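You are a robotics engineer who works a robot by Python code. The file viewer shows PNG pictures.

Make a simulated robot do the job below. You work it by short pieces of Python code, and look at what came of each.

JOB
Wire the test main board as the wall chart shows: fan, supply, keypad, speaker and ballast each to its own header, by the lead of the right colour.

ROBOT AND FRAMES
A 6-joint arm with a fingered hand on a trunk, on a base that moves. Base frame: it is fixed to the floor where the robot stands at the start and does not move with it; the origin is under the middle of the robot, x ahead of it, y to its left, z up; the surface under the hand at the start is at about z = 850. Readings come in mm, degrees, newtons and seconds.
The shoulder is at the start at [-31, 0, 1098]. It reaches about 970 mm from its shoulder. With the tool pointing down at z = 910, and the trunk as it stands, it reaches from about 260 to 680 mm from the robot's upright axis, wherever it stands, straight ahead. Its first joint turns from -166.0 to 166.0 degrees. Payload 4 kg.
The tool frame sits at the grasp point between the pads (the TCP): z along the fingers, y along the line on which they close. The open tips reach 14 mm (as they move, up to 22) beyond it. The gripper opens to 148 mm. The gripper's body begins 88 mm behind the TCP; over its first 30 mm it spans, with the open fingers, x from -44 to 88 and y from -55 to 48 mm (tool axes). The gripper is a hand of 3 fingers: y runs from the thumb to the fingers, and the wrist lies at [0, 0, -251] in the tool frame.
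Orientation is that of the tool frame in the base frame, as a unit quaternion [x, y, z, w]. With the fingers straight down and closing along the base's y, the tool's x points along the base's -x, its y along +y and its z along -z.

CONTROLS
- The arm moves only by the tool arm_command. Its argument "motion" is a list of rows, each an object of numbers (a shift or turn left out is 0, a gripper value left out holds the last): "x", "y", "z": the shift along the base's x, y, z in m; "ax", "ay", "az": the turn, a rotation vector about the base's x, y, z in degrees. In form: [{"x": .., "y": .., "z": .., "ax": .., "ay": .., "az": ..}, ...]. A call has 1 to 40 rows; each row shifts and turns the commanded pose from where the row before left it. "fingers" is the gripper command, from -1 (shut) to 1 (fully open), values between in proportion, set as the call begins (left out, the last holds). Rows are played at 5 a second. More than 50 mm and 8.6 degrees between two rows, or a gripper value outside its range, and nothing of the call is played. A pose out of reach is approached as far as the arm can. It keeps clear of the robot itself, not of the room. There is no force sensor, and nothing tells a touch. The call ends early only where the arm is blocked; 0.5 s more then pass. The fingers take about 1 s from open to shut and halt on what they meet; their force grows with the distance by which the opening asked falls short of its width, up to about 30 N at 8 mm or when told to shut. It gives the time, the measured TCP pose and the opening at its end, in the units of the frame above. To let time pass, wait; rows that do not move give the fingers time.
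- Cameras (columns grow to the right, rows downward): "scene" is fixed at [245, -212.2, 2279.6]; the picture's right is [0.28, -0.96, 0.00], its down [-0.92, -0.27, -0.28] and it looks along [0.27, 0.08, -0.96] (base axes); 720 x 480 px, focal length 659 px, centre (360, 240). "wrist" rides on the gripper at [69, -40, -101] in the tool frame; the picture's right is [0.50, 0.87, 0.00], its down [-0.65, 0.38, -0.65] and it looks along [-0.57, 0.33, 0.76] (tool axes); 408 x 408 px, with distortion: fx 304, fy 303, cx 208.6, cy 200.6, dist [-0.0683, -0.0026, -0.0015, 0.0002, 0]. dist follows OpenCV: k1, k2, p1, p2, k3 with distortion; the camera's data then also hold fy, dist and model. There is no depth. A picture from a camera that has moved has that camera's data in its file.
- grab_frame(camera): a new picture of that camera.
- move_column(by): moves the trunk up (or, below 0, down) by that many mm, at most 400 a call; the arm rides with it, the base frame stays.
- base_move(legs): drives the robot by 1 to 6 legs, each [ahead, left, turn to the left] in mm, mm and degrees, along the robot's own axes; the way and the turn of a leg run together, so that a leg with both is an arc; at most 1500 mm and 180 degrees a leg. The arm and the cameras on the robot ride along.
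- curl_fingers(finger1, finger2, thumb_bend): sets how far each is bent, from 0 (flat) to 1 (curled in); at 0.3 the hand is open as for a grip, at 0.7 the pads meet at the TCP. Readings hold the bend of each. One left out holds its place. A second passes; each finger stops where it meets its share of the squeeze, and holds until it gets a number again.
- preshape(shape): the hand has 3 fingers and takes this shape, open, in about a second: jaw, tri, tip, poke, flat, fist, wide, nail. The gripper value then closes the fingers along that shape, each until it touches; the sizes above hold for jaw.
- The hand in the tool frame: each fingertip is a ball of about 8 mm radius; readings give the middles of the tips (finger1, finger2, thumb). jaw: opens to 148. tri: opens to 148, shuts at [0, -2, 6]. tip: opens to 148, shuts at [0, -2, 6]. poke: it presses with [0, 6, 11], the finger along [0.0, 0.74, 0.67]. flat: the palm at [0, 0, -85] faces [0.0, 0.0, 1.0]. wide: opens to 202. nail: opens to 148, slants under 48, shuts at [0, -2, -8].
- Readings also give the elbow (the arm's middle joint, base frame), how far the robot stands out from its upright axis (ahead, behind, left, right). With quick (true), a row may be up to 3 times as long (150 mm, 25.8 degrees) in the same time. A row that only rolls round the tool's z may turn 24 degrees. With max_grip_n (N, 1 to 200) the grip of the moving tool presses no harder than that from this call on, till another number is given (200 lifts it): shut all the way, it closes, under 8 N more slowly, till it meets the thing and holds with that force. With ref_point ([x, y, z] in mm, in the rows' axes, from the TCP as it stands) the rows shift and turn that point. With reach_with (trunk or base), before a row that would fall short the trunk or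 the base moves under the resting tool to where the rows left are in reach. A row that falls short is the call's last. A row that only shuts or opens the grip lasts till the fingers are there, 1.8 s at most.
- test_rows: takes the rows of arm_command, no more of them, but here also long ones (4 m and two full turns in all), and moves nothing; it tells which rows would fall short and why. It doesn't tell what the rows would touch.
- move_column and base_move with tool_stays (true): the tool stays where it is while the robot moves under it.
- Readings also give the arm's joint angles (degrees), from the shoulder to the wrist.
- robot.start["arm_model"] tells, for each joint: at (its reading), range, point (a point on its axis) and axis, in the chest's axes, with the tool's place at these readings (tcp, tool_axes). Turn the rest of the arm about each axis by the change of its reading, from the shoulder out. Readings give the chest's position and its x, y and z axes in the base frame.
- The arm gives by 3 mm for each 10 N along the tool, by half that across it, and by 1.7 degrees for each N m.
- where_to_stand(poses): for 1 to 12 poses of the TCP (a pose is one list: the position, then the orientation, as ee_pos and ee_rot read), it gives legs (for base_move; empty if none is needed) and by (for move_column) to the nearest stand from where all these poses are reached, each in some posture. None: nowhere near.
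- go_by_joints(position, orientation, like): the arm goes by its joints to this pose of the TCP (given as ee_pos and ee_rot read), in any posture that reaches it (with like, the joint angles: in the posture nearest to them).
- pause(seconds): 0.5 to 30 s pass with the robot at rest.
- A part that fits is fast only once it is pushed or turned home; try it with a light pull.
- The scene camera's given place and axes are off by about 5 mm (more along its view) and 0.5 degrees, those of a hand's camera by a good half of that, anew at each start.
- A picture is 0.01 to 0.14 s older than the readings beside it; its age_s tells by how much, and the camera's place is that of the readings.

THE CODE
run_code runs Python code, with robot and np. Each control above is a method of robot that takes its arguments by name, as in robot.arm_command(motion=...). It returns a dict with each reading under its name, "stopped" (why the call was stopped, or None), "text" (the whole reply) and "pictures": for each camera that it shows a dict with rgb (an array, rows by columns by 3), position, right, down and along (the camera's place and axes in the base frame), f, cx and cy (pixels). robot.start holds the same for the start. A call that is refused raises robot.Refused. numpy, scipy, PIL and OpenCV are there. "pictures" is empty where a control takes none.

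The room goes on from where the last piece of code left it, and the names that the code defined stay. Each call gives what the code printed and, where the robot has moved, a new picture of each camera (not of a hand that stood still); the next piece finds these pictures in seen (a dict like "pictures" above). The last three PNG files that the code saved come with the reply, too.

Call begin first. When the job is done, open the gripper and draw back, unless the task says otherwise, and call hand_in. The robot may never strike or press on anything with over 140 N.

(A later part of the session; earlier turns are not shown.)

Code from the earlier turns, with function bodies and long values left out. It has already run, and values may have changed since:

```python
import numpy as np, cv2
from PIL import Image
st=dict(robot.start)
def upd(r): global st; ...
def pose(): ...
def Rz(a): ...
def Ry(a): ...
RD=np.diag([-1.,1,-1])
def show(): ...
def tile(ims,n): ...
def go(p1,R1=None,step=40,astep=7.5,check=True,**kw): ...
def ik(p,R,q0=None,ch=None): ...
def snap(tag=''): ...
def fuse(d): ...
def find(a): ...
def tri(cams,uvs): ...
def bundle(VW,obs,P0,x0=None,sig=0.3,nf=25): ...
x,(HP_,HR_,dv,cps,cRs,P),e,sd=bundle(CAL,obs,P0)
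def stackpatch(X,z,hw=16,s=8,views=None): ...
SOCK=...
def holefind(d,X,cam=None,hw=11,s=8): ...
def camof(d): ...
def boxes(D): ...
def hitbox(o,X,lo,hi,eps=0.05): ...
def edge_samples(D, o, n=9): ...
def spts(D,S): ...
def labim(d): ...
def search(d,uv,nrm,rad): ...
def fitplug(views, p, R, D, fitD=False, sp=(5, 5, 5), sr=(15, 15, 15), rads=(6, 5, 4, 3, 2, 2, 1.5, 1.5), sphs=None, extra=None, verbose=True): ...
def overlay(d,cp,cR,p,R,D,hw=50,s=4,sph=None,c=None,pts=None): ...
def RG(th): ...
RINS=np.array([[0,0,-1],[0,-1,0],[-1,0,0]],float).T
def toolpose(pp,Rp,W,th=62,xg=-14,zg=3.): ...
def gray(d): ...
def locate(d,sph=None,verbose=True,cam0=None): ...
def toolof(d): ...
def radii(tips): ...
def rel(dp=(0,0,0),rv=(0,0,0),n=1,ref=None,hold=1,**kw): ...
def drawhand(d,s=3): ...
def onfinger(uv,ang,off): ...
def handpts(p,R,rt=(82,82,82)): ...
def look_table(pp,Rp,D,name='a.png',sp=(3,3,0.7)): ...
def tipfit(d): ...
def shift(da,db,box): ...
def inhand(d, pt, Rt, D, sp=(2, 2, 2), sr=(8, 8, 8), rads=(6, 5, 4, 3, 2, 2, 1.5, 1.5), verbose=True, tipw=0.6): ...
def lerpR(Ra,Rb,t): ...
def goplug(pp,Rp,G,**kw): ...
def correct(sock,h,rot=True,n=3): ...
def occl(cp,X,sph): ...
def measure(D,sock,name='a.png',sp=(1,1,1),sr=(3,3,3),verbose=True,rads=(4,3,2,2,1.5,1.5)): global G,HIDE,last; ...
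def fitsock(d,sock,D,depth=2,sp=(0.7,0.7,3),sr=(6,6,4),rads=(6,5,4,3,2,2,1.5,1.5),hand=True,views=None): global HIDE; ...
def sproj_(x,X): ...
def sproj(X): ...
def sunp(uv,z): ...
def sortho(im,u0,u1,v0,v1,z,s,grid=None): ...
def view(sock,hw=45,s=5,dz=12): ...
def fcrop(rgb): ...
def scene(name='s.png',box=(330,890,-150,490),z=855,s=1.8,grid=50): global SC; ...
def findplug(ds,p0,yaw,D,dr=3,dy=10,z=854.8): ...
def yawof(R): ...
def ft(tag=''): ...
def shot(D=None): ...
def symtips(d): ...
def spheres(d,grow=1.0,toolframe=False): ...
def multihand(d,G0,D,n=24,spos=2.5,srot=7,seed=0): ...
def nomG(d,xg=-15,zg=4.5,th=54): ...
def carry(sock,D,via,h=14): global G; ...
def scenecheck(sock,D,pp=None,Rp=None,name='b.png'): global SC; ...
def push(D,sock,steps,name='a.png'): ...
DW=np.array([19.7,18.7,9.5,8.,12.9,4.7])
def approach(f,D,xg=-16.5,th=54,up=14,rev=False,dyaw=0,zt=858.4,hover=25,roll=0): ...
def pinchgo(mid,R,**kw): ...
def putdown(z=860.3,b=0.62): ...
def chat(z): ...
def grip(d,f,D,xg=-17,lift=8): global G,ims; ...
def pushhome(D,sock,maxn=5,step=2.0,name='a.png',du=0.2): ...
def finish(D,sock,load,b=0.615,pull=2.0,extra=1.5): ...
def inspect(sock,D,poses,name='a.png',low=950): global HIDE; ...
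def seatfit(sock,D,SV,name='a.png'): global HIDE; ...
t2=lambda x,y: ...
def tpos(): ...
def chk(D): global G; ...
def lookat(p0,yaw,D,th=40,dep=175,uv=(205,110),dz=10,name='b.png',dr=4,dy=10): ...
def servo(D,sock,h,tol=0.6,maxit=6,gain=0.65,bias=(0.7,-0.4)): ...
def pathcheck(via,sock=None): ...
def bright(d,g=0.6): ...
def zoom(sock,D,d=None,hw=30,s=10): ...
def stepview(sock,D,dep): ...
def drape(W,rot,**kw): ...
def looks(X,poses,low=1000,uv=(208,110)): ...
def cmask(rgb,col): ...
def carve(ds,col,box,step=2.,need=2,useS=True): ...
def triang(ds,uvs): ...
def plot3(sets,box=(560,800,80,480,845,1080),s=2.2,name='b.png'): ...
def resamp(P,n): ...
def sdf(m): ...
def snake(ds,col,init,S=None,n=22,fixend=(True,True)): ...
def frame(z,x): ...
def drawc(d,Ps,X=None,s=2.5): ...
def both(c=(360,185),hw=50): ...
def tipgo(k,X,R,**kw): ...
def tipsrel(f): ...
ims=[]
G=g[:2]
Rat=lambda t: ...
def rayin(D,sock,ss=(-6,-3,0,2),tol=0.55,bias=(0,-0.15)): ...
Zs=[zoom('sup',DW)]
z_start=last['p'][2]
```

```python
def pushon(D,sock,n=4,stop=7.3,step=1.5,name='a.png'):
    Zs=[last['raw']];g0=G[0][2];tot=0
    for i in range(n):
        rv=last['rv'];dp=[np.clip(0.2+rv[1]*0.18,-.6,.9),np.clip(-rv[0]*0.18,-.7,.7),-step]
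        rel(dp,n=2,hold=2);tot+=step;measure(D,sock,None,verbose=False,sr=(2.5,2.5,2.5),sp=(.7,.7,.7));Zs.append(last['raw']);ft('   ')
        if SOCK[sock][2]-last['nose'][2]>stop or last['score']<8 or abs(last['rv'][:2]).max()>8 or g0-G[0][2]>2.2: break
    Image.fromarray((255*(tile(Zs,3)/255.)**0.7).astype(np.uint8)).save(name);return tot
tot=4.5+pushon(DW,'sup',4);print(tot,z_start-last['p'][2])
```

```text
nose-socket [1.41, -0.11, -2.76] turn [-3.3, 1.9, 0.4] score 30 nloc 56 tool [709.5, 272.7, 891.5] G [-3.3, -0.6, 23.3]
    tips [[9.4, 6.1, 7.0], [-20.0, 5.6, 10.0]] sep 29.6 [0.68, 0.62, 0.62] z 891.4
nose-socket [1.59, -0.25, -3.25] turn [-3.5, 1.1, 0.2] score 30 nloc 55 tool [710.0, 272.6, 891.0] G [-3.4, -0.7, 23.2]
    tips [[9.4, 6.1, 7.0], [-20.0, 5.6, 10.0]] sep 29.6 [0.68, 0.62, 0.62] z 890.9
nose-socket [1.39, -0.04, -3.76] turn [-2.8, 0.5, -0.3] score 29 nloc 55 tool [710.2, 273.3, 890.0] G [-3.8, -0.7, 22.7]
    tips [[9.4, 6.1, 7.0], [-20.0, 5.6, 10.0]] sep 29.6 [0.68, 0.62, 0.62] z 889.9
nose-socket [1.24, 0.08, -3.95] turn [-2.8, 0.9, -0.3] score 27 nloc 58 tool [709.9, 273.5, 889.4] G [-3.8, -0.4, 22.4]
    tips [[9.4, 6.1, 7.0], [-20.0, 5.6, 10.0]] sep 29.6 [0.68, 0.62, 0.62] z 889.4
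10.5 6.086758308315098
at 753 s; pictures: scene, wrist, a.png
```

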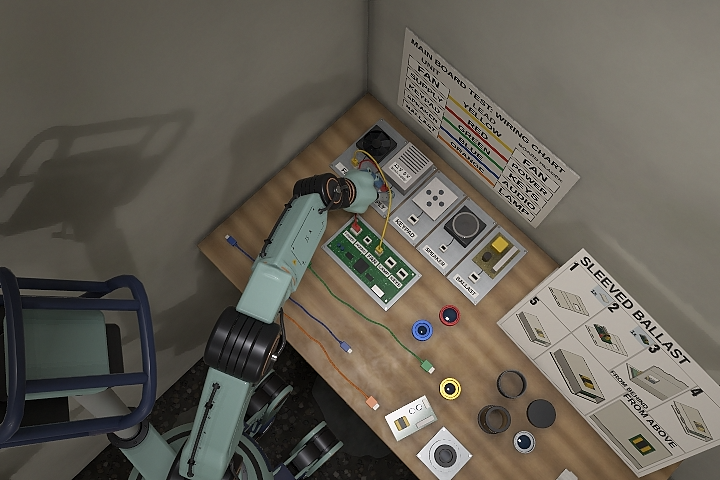

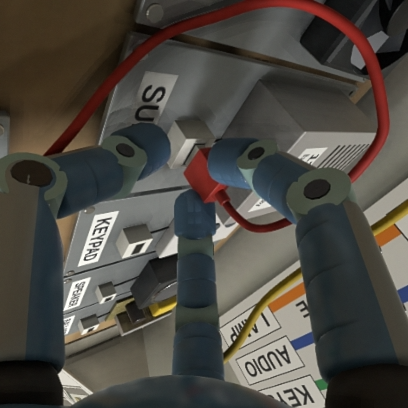

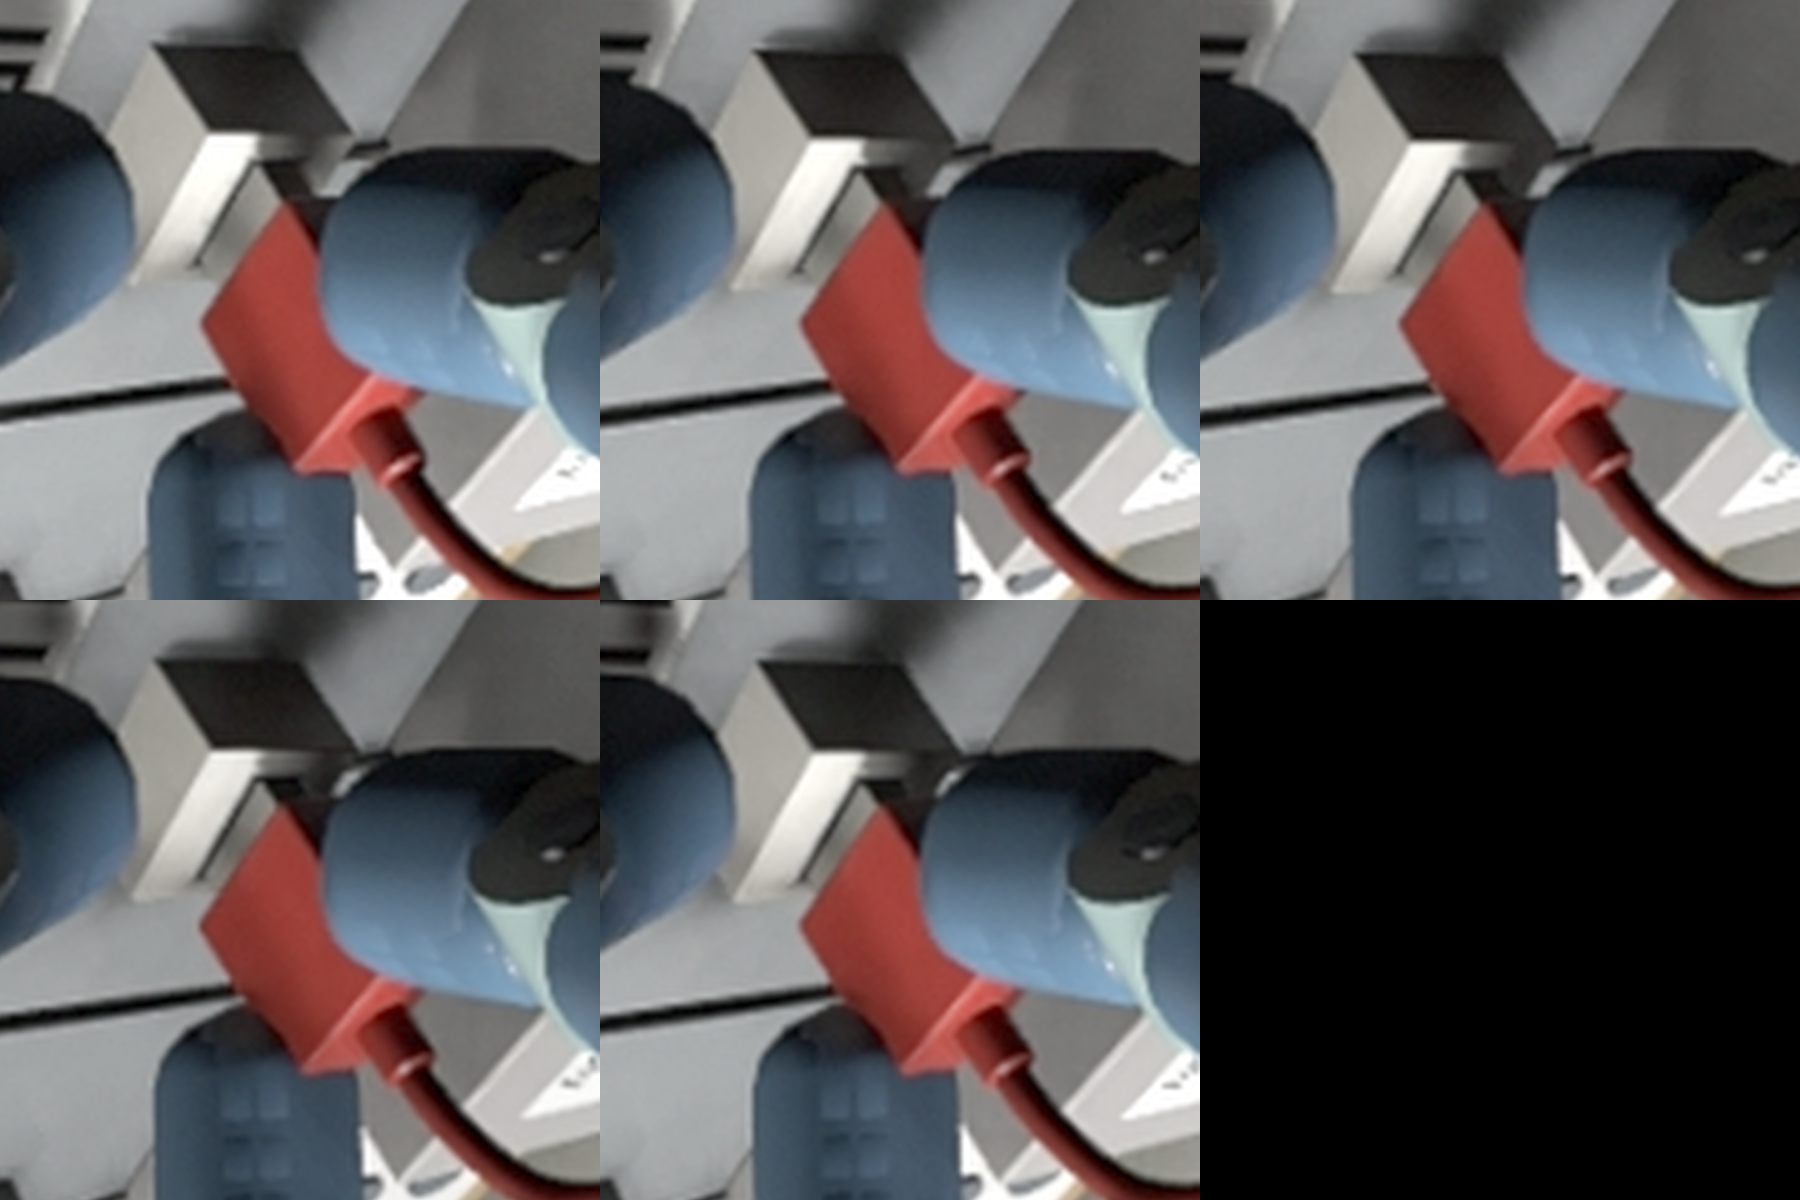

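```python
tot+=pushon(DW,'sup',4);print(tot,z_start-last['p'][2])
```

```text
nose-socket [0.81, -0.02, -7.33] turn [-2.1, 0.3, -0.9] score 13 nloc 50 tool [710.1, 273.6, 886.1] G [-3.9, -0.9, 22.2]
    tips [[9.4, 6.1, 7.0], [-20.0, 5.6, 10.0]] sep 29.6 [0.68, 0.62, 0.62] z 884.9
12.0 9.338401857067424
at 754 s; pictures: scene, wrist, a.png
```

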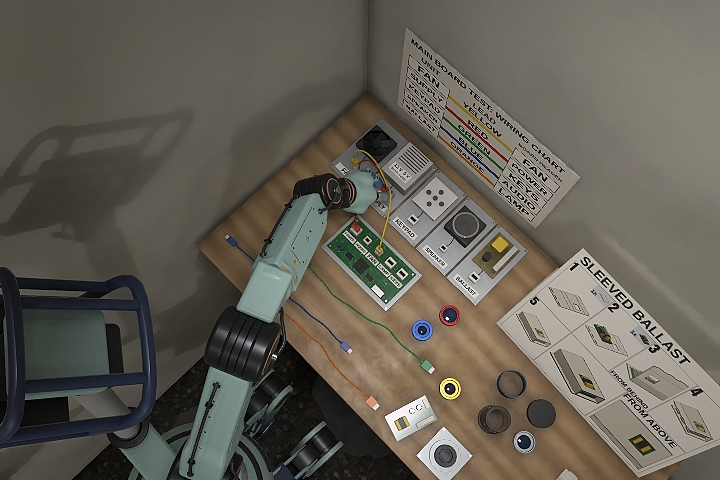

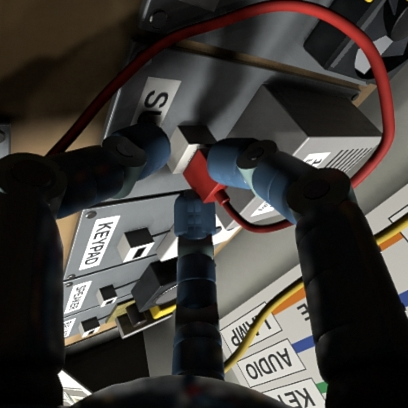

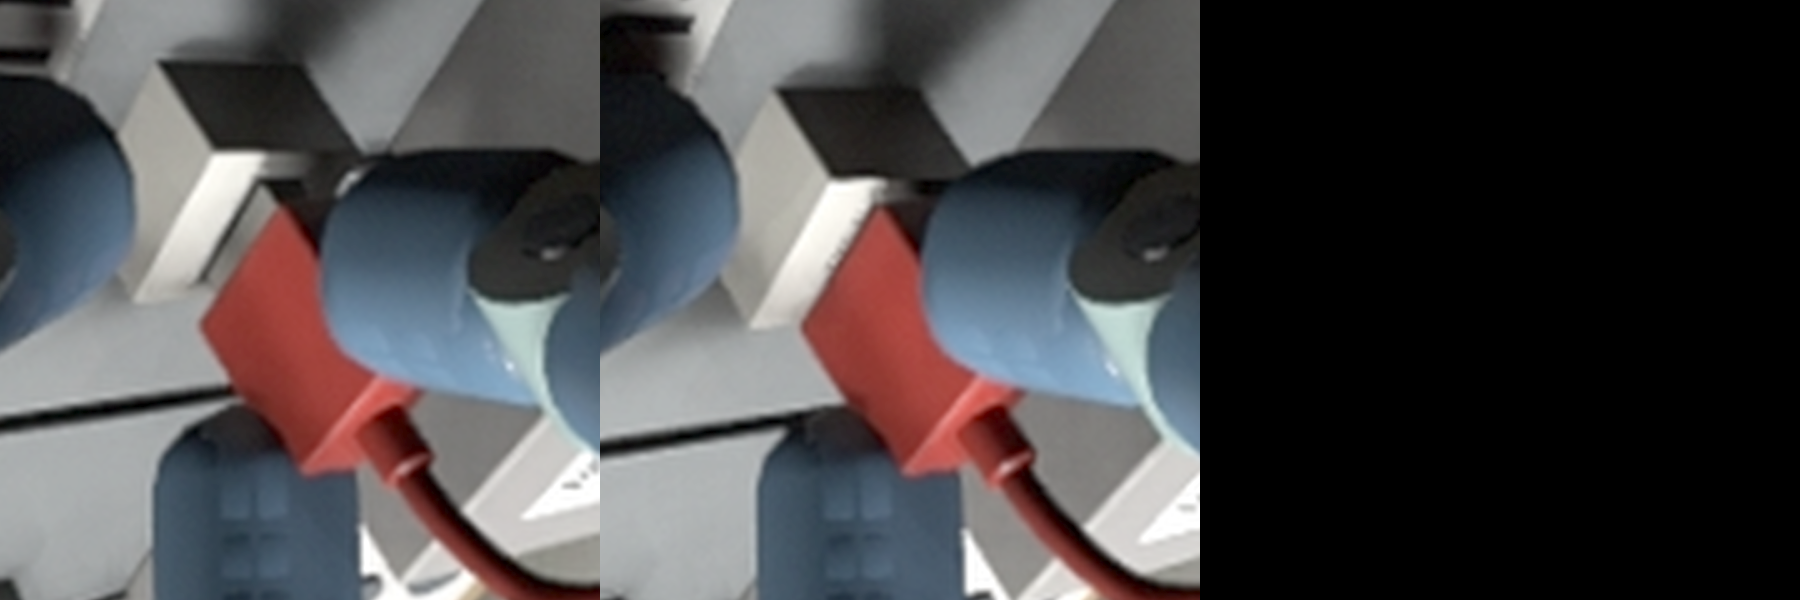

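```python
f=finish(DW,'sup',3.5,b=0.59,pull=1.5)
```

```text
nose-socket [0.44, 0.32, -8.02] turn [-2.3, -0.4, -1.7] score 15 nloc 41 tool [709.9, 273.8, 885.6] G [-3.9, -1.0, 22.3]
nose-socket [-0.09, 0.31, -7.04] turn [-1.1, -2.5, -2.1] score 15 nloc 50 tool [710.8, 274.2, 887.5] G [-4.2, -2.3, 22.4]
open tips [[22.8, 14.0, 6.4], [-24.1, 12.6, 6.1]] sep 46.9 [0.59, 0.59, 0.62] z 885.7
tool [712.3, 274.5, 885.5] tips [[22.8, 14.0, 6.4], [-24.1, 12.6, 6.1]] [0.59, 0.59, 0.62]
fit: n 60 score 42.5 med 0.3 sd [0.29, 0.3, 0.32, 0.81, 1.02, 0.86]
sup nose-socket [0.18, -0.02, -7.71] lean [-1.1, 2.2, 1.7] tips [[-20.7, -27.3, -8.1], [-21.4, 19.0, -0.5], [2.8, -8.6, 26.3]]
at 758 s; pictures: scene, wrist, a.png
```

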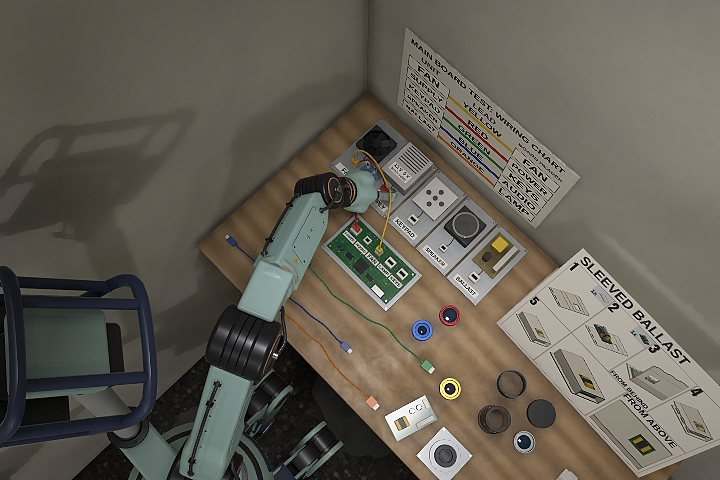

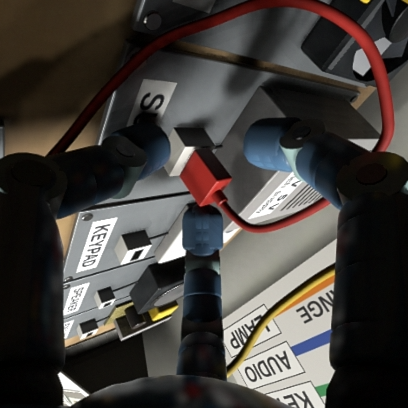

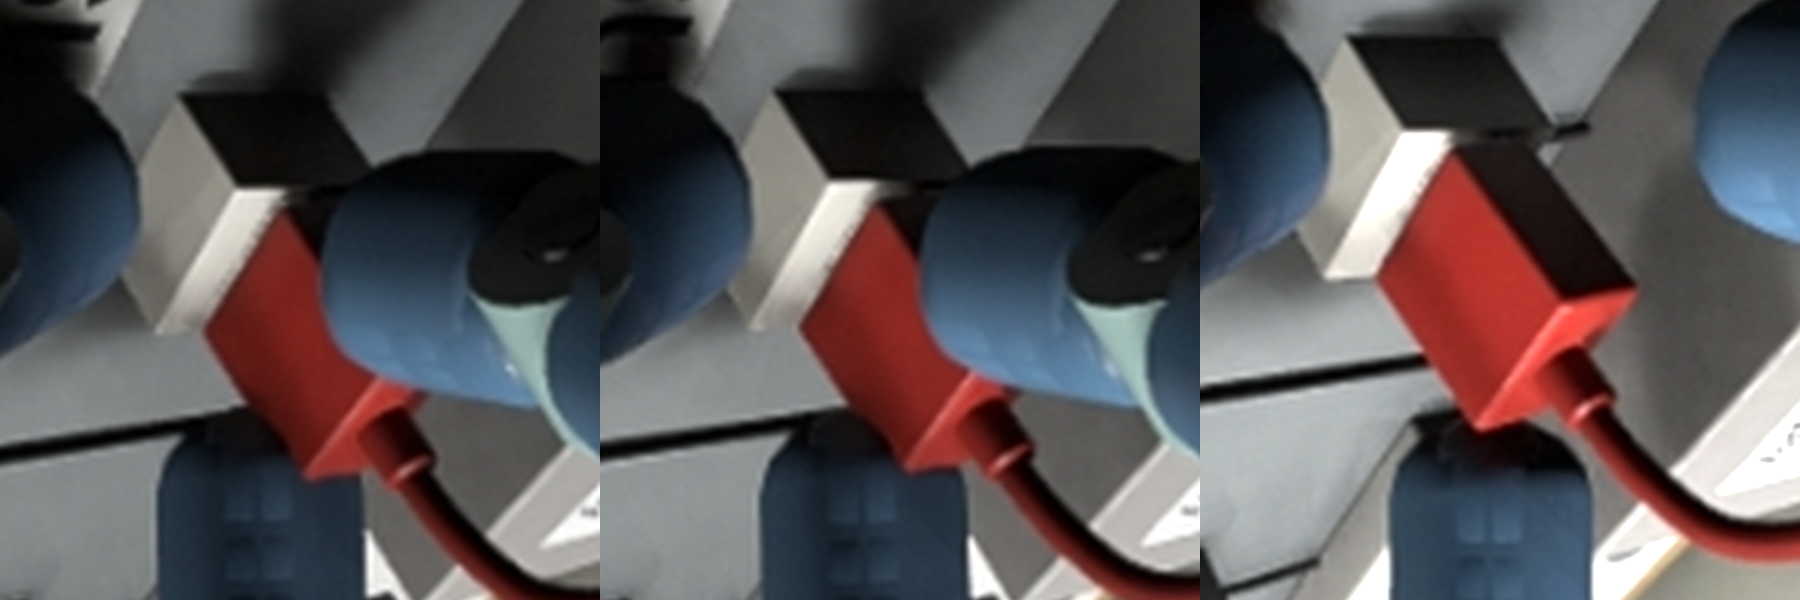

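```python
Zs=[]
def bsnap(): Zs.append(bright(snap(),0.7)['rgb'])
rel([-12,-4,8],n=3);bsnap()
rel([-12,-2,10],n=3);bsnap()
upd(robot.arm_command(motion=[{}]*4,fingers=-0.93,max_grip_n=5));ft();bsnap()
rel([-12,0,14],n=3);bsnap()
Image.fromarray(tile(Zs,4)).save('a.png')
```

```text
tips [[8.9, 5.6, 6.3], [-9.3, 5.3, 6.5]] sep 18.2 [0.69, 0.68, 0.68] z 903.7
at 762 s; pictures: scene, wrist, a.png
```

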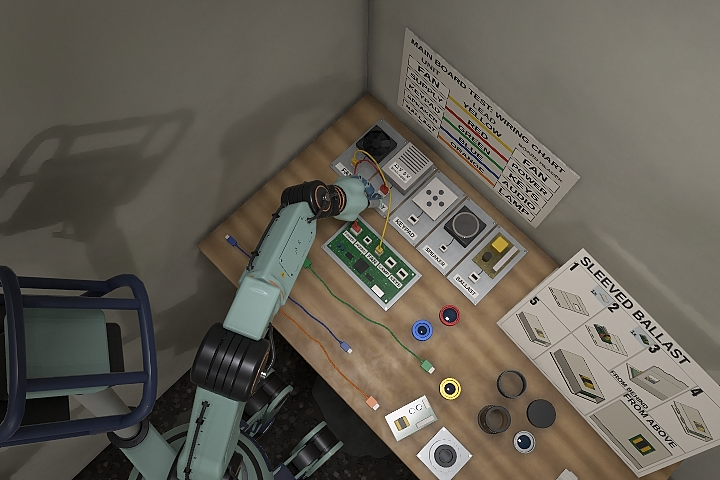

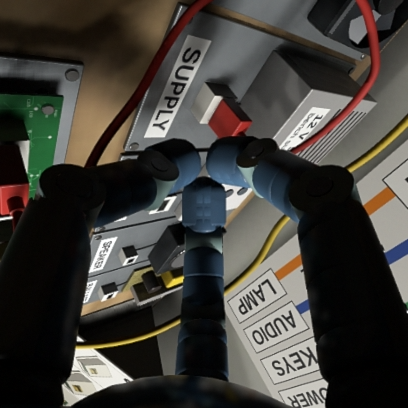

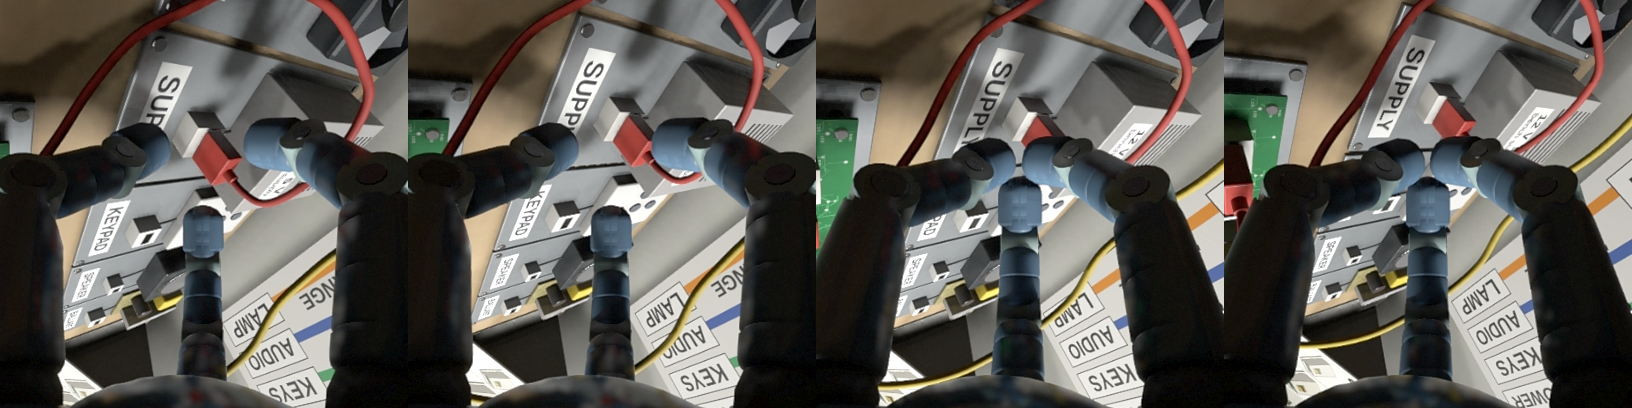

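```python
Zs=[]
rel([-10,0,25],n=3);bsnap()
rel([-10,0,30],n=3);bsnap()
rel([-15,0,45],n=3);bsnap()
Image.fromarray(tile(Zs,3)).save('a.png')
go([520,100,1060],Ry(-20)@Rz(-90)@RD);upd(robot.arm_command(motion=[{}]*3,fingers=-0.3,max_grip_n=200))
scene('b.png')
```

```text
at 769 s; pictures: scene, wrist, a.png, b.png
```

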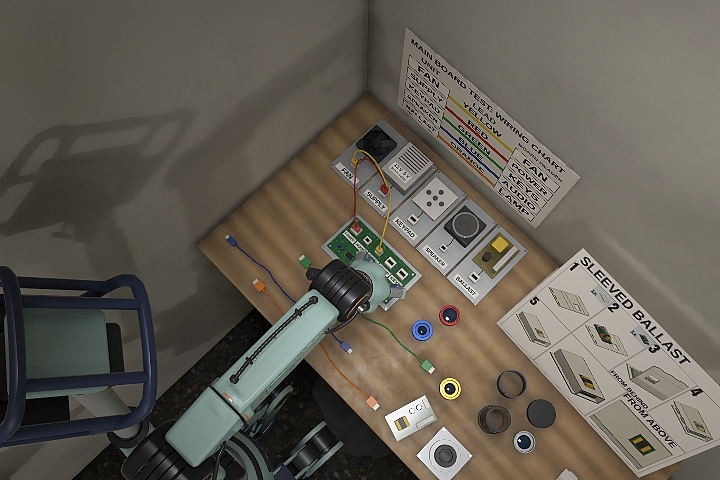

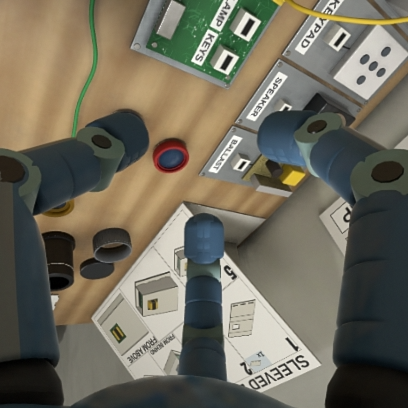

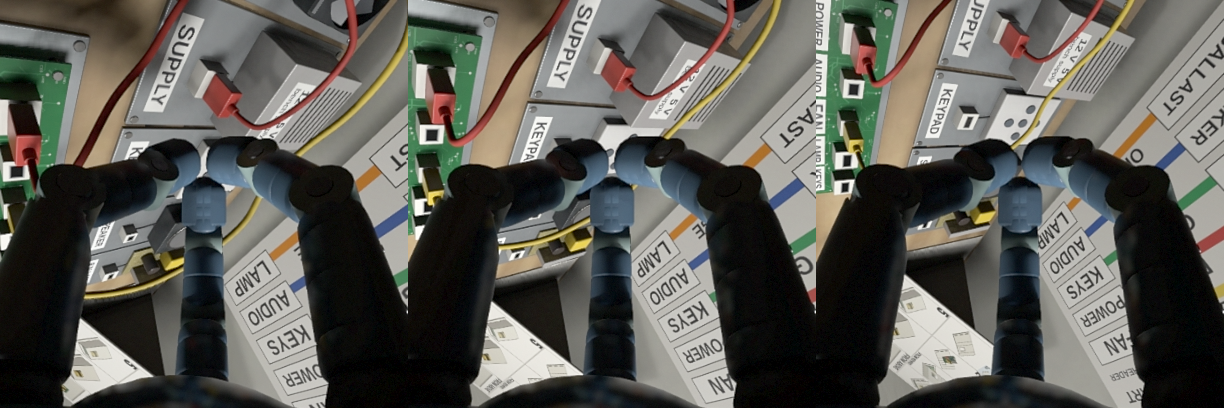

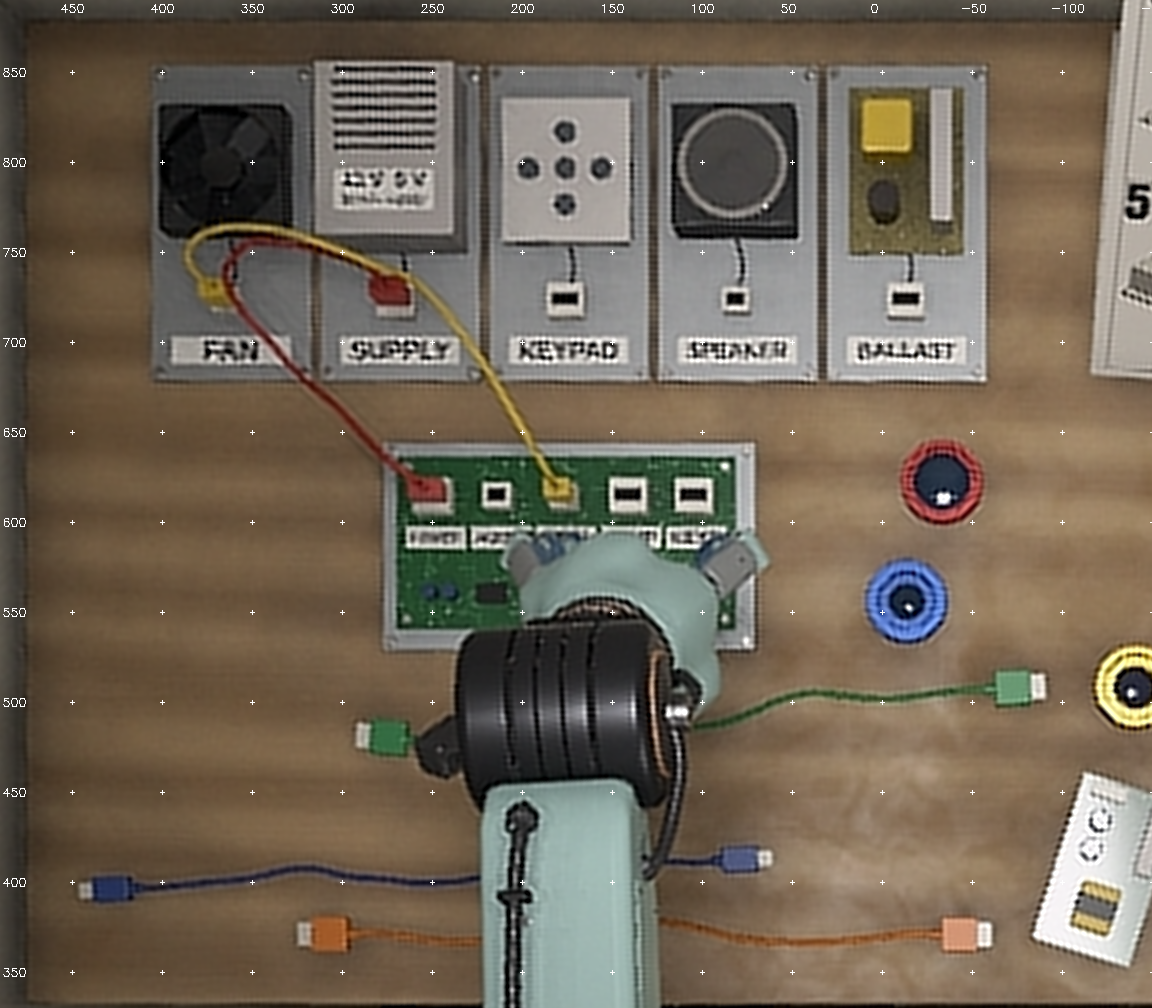

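```python
upd(robot.arm_command(motion=[{}]*3,fingers=-0.5))
R=Rz(-92)@RG(15);go([500,-20,1020],R)
d,f=lookat([506.6,-84.5],-92,DW,th=15,dep=200,dz=0);FG=f;dG=d
d1=d;rel([45,50,20],n=3);d2=snap();fuse(d2)
Image.fromarray(cv2.resize(np.hstack([d1['rgb'],d2['rgb']]),None,fx=2.2,fy=2.2,interpolation=cv2.INTER_CUBIC)).save('a.png')
```

```text
look [500.8 -56.6 940.8] [924.  73. 568.] (array([ 11.2,   2.9,   0. ,  98.6, -13.7,  64.4, -93. ]), np.float64(2.1339378415375938e-13))
found [508.6 -83.9 854.8] [-87.4  -0.4   1.4] score 79
grasp [507.8 -68.  869.4] [848. 200. 564.] (array([ -6.4,  14.5,   0. , 112.1, -63.4,  66.7, -45.1]), np.float64(2.7100704321665297e-13))
at 775 s; pictures: scene, wrist, b.png, a.png
```

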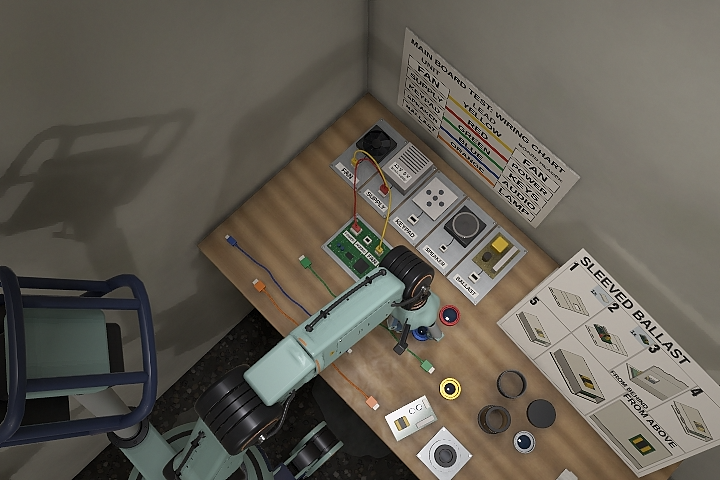

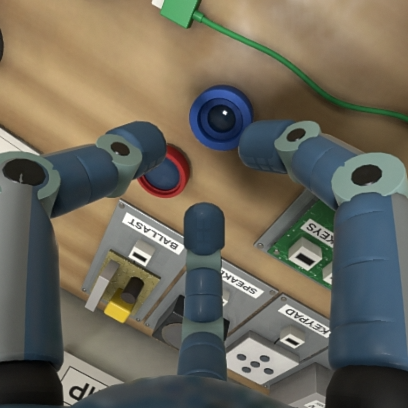

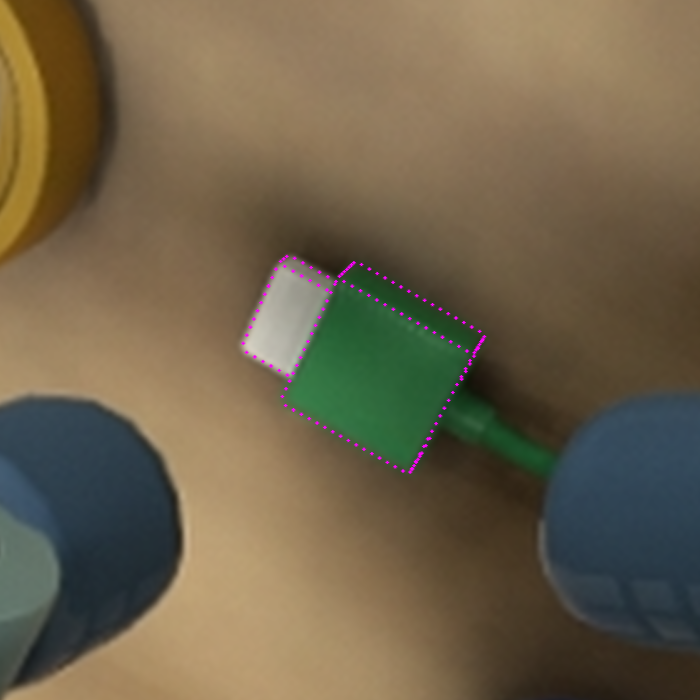

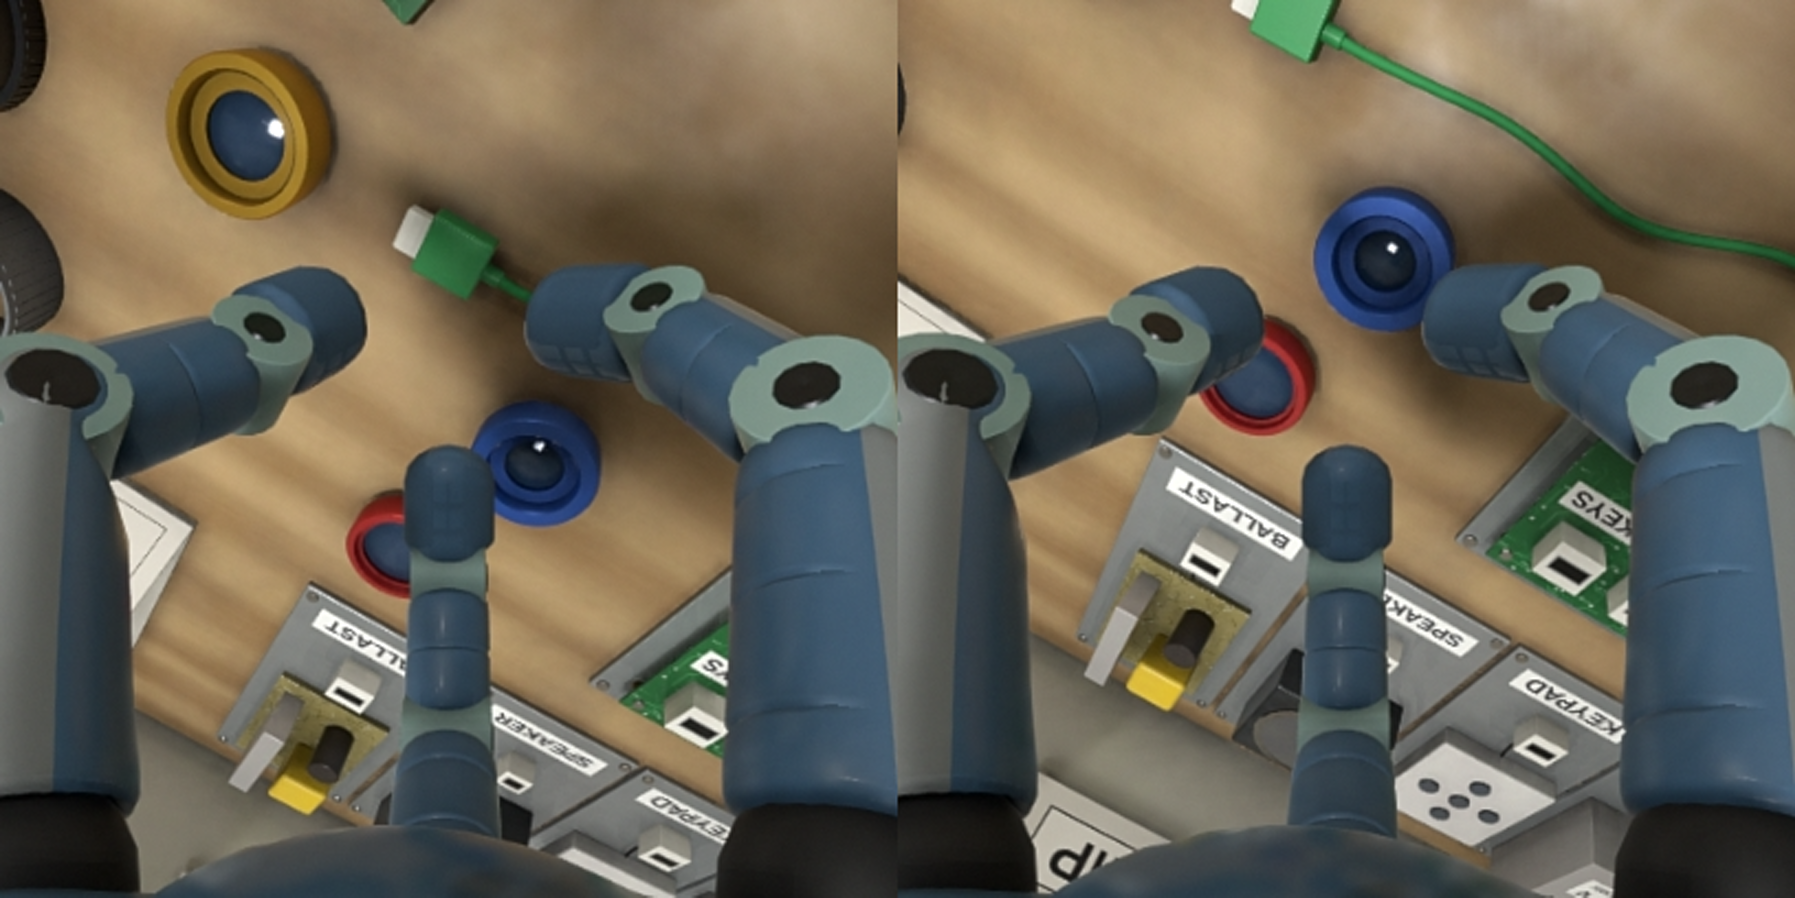

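```python
LB=triang([d1,d2],[(534/2.2,470/2.2),((1381-897)/2.2,263/2.2)]);print(LB)
def lensgap(pt,Rt,c=None,r=23.5,top=863):
    c=LB if c is None else c
    C,rr=handpts(pt,Rt,(24,24,24));dr=np.linalg.norm(C[:,:2]-c[:2],axis=1)-r;dz=C[:,2]-top
    return (np.where((dr>0)&(dz>0),np.hypot(dr,dz),np.maximum(dr,dz))-rr).min()
for du in (0,-10,-20,-30):
  for dy in (0,-6,-12):
    pt,Rt=toolpose(f[0]+[du,0,0],Rz(yawof(f[1])+dy),DW[1],52,-17);print(du,dy,round(lensgap(pt,Rt),1),end=' | ')
  print()
```

```text
[553.9 -14.9 865.3]
0 0 -7.7 | 0 -6 -7.5 | 0 -12 -4.6 | 
-10 0 -5.9 | -10 -6 -5.3 | -10 -12 -4.6 | 
-20 0 -2.0 | -20 -6 -3.3 | -20 -12 -2.9 | 
-30 0 4.2 | -30 -6 1.0 | -30 -12 -0.2 |
at 775 s; pictures: none, as the robot has not moved
```

```python
def shiftplug(f,D,target,dyaw,th=12,xg=-13.5,b=None,hover=20):
    d,f=approach(f,D,xg=xg,th=th,hover=hover)
    mid=tipfit(d)[:2].mean(0);want=f[0]+Rz(yawof(f[1]))@[xg,0,0];want[2]=857.9;e=want-mid;e[:2]*=0.7
    rel(e,hold=2);Zs=[];b=b or (0.672 if D[1]>16 else 0.688)
    upd(robot.curl_fingers(finger1=b,finger2=b));ft('pinch');Zs.append(snap()['rgb'])
    rel([0,0,9],n=3,hold=2);ft();Zs.append(snap()['rgb'])
    p,R=pose();m=np.array(st['fingertips'])[:2].mean(0);mid=p+R@m
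    yw=yawof(f[1])+dyaw;tg=np.r_[target,0]+Rz(yw)@[xg+2,0,0];tg[2]=mid[2]
    pinchgo(tg,Rz(dyaw)@R,step=10,astep=5);ft();d=snap();Zs.append(d['rgb']);fuse(d);zz=tipfit(d)[:2,2].mean();print('z',zz)
    if zz>862: rel([0,0,861-zz],n=2)
    upd(robot.curl_fingers(finger1=0.6,finger2=0.6));ft('open')
    rel([0,0,25],n=4);rel(Rz(yw)@[-10,0,35],n=4);d=snap();fuse(d)
    f=findplug([d],target,yw,D,dy=12,dr=4)
    Zs.append(cv2.resize(overlay(d,*camof(d),f[0],f[1],D,60,6),(408,408)))
    Image.fromarray(tile(Zs,4)).save('a.png');return d,f
d,f=shiftplug(FG,DW,[462,-78],-5)
pt,Rt=toolpose(f[0],Rz(yawof(f[1])),DW[1],52,-17);print(lensgap(pt,Rt),ik(pt,Rt))
```

```text
fit: n 81 score 66.4 med 0.18 sd [0.29, 0.09, 0.53, 0.83, 0.98, 0.61]
plug [507.2 -83.9 855.3] -87.2 tips [[-16.2, -19.8, 18.3], [-15.4, 21.8, 16.6]] z 872.8 move [ -0.9  -2.4 -10.4]
fit: n 83 score 69.5 med 0.15 sd [0.29, 0.09, 0.48, 0.78, 0.97, 0.56]
plug [507.5 -84.  855.5] -87.2 tips [[-13.5, -18.7, 7.3], [-12.7, 22.9, 5.7]] z 861.9 move [-2.1  0.3 -3.5]
fit: n 92 score 75.4 med 0.2 sd [0.27, 0.09, 0.43, 0.77, 0.95, 0.56]
plug [507.9 -83.3 856. ] -87.4 tips [[-14.6, -20.3, 3.2], [-12.7, 21.4, 4.0]] z 859.4 move [-0.5 -0.2 -1. ]
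pinch tips [[15.1, 9.0, 8.0], [-15.8, 8.3, 8.4]] sep 30.9 [0.64, 0.64, 0.61] z 869.9
 tips [[15.3, 6.6, 12.3], [-15.6, 6.7, 11.0]] sep 30.9 [0.63, 0.63, 0.61] z 874.4
 tips [[13.9, 5.5, 12.5], [-16.3, 5.3, 11.8]] sep 30.2 [0.64, 0.63, 0.61] z 872.2
z 859.4257375217107
open tips [[21.5, 12.3, 7.0], [-23.1, 11.3, 6.6]] sep 44.6 [0.6, 0.6, 0.61] z 871.7
found [464.1 -81.3 855.1] [-96.4  -0.4   1.2] score 89
8.041562135920941 (array([ -6. ,  12.4,   0. , 114.1, -56.5,  70. , -42.5]), np.float64(3.2716295428567367e-13))
at 790 s; pictures: scene, wrist, a.png
```

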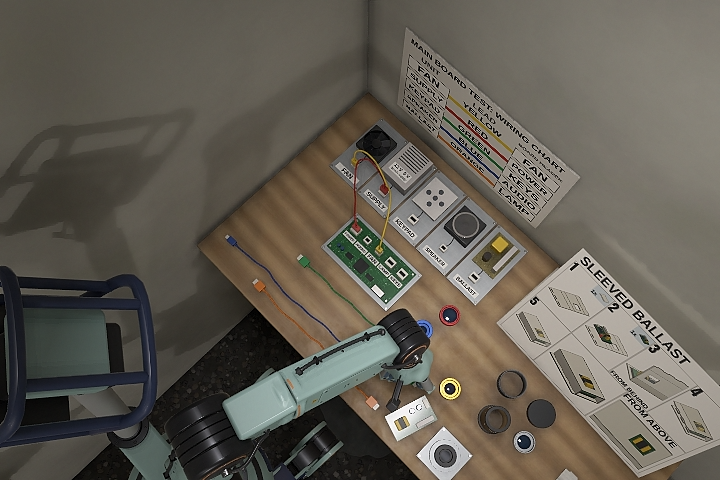

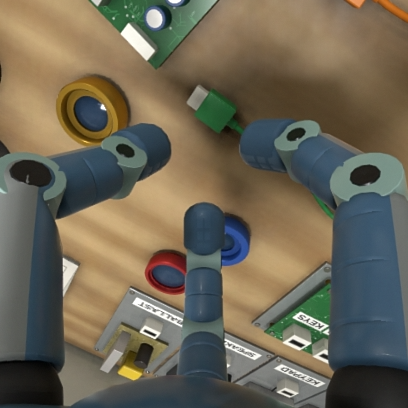

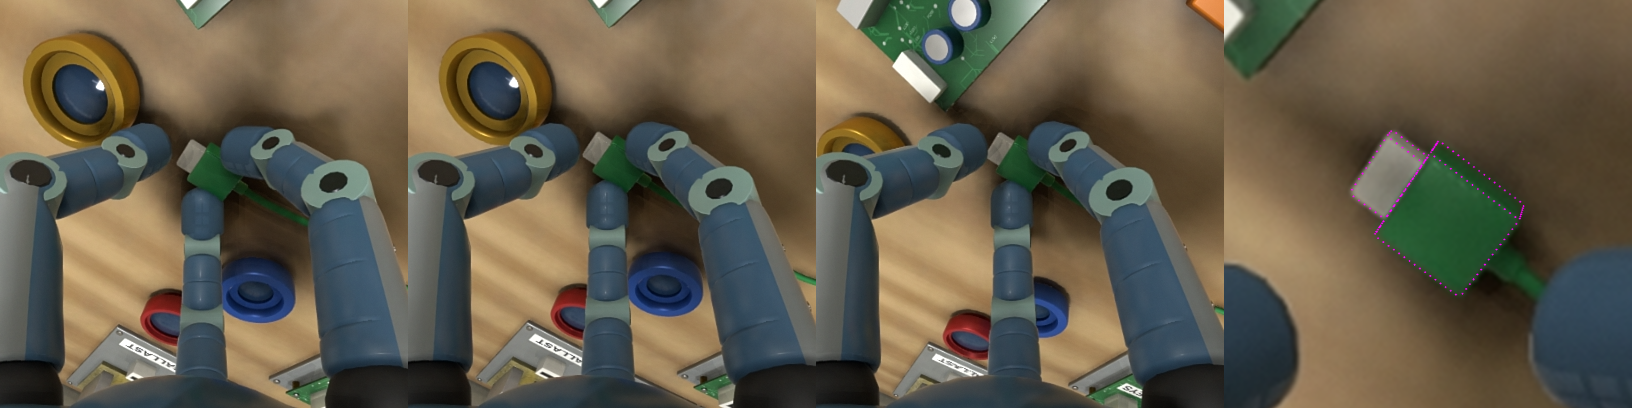

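```python
pt,Rt=toolpose(f[0],Rz(yawof(f[1])),DW[1],53,-17);go(pt+[0,0,70],Rt,astep=6)
d,f=approach(f,DW,xg=-16.5,th=53);show()
def grip2(d,f,D,xg=-16.5,th=53,lift=9,down=2):
    global G,ims
    wide=D[1]>16;b0=0.645 if wide else 0.66;ims=[]
    mid=tipfit(d)[:2].mean(0);want=f[0]+Rz(yawof(f[1]))@np.array([xg,0,0]);want[2]=857.8
    e=want-mid;e[:2]*=0.7
    rel(e,hold=2);ft('down');shot()
    upd(robot.curl_fingers(finger1=b0,finger2=b0));ft('touch');f2=tipsrel(f)
    rel([0,0,-down],n=2,hold=2);ft('down')
    upd(robot.curl_fingers(finger1=b0+.035,finger2=b0+.035));ft('medium');f2=tipsrel(f2)
    t=np.array(st['fingertips'])
    if abs(t[0,1]-t[1,1])>3.5: Image.fromarray(tile(ims,3)).save('a.png');raise RuntimeError('uneven pinch')
    rel([0,0,lift],n=4,hold=2);ft('up');shot()
    upd(robot.curl_fingers(finger1=b0+.067,finger2=b0+.067));ft('full');d=shot()
    g=multihand(d,nomG(d,xg,4.5,th),D);G=g[:2]
    ims.append(overlay(d,HP_,HR_,g[0],g[1],D,50,6,spheres(d,0,True))[90:510])
    Image.fromarray(tile(ims,3)).save('a.png');return g
```

```text
fit: n 55 score 46.6 med 0.16 sd [0.36, 0.38, 0.58, 0.69, 0.95, 0.86]
plug [464.1 -80.9 854.4] -96.2 tips [[-14.2, -18.4, 19.0], [-14.1, 23.7, 18.9]] z 873.4 move [ -2.4   2.6 -11. ]
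fit: n 76 score 60.7 med 0.18 sd [0.32, 0.37, 0.48, 0.64, 0.81, 0.66]
plug [464.6 -81.4 854.6] -96.5 tips [[-16.5, -21.8, 9.1], [-16.7, 20.3, 8.9]] z 863.4 move [ 0.7 -0.2 -5. ]
fit: n 81 score 66.7 med 0.21 sd [0.3, 0.36, 0.45, 0.61, 0.73, 0.62]
plug [464.7 -80.7 854.2] -96.6 tips [[-15.9, -20.4, 4.9], [-16.3, 22.0, 4.5]] z 858.8 move [-0.7  0.4 -0.4]
pos [466.9 -66.1 870.5] x [-0.994, 0.111, 0.003] y [0.064, 0.598, -0.799] z [-0.09, -0.794, -0.601] w 32.4 bend [0.61, 0.62, 0.61]
  q [-6.3, 13.0, 0.0, 113.8, -57.2, 70.9, -42.2] out [476.0, 317.0, 357.0, 260.0] elbow [ 238.7   98.5 1260.4]
at 796 s; pictures: scene, wrist, a.png
```

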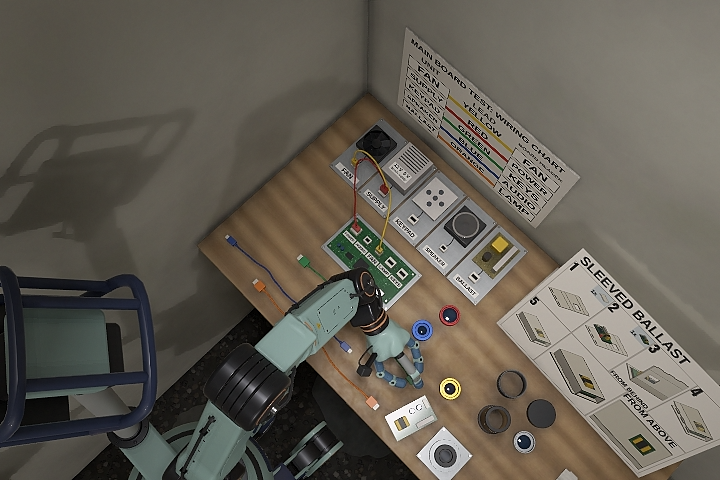

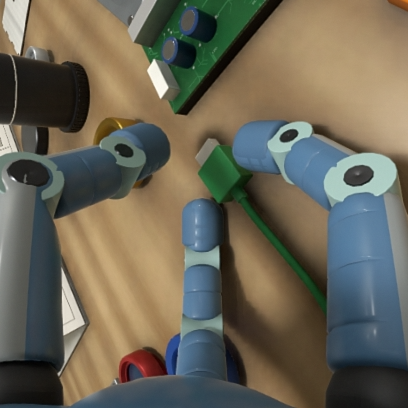

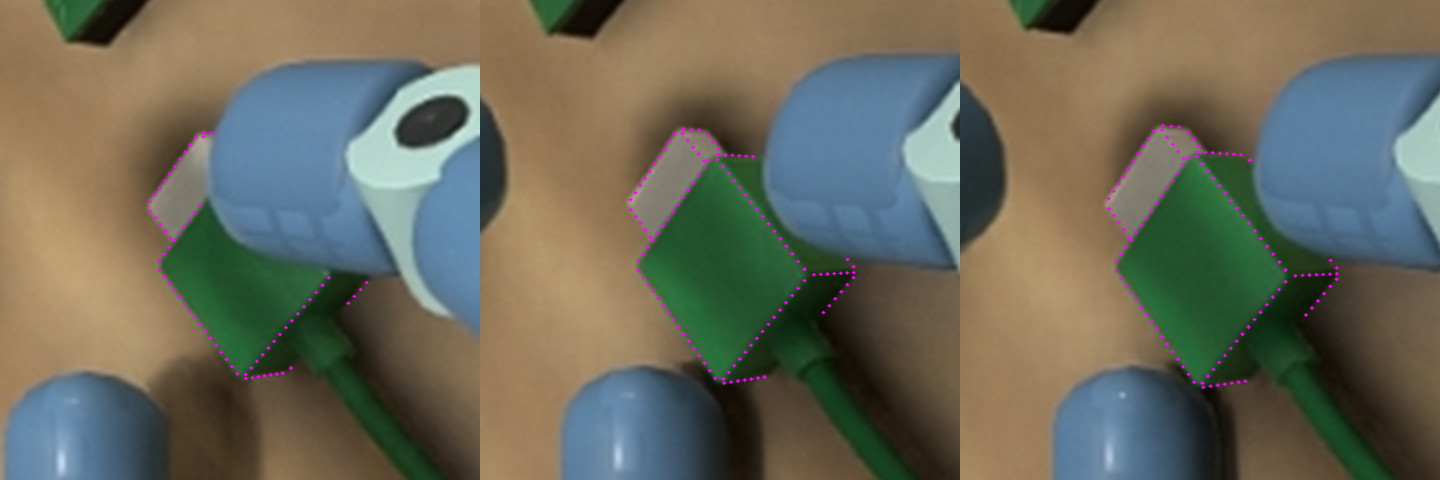

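```python
g=grip2(d,f,DW)
```

```text
down tips [[20.3, 10.8, 5.1], [-21.3, 11.1, 5.6]] sep 41.6 [0.62, 0.62, 0.61] z 870.4
touch tips [[15.8, 8.0, 7.0], [-15.0, 7.8, 5.4]] sep 30.8 [0.64, 0.65, 0.61] z 869.3
    plug [464.8 -81.7 854.3] [-94.6  -1.7   1.8] [[-15.6, -15.1, 5.1], [-15.8, 15.7, 5.2]] 45
down tips [[16.8, 7.2, 6.1], [-14.7, 7.1, 6.0]] sep 31.5 [0.65, 0.66, 0.61] z 868.0
medium tips [[14.2, 5.8, 9.2], [-14.7, 5.1, 9.1]] sep 28.9 [0.65, 0.64, 0.61] z 868.5
    plug [464.3 -80.2 853.9] [-95.8  -0.8   2.3] [[-10.6, -13.1, 5.6], [-10.0, 15.8, 4.9]] 16
up tips [[14.1, 8.7, 9.0], [-14.7, 8.3, 8.7]] sep 28.8 [0.64, 0.64, 0.61] z 877.0
full tips [[15.1, 3.0, 8.2], [-14.2, 3.6, 7.8]] sep 29.3 [0.66, 0.65, 0.61] z 877.0
fit: n 49 score 38.1 med 0.13 sd [0.57, 0.23, 0.94, 1.22, 1.91, 1.17]
in hand: tips [[-15.1, -14.9, 5.4], [-16.0, 14.4, 4.7], [2.0, 0.8, 27.9]] theta 47.5 x_t [0.006, -1.0, 0.018]
at 802 s; pictures: scene, wrist, a.png
```

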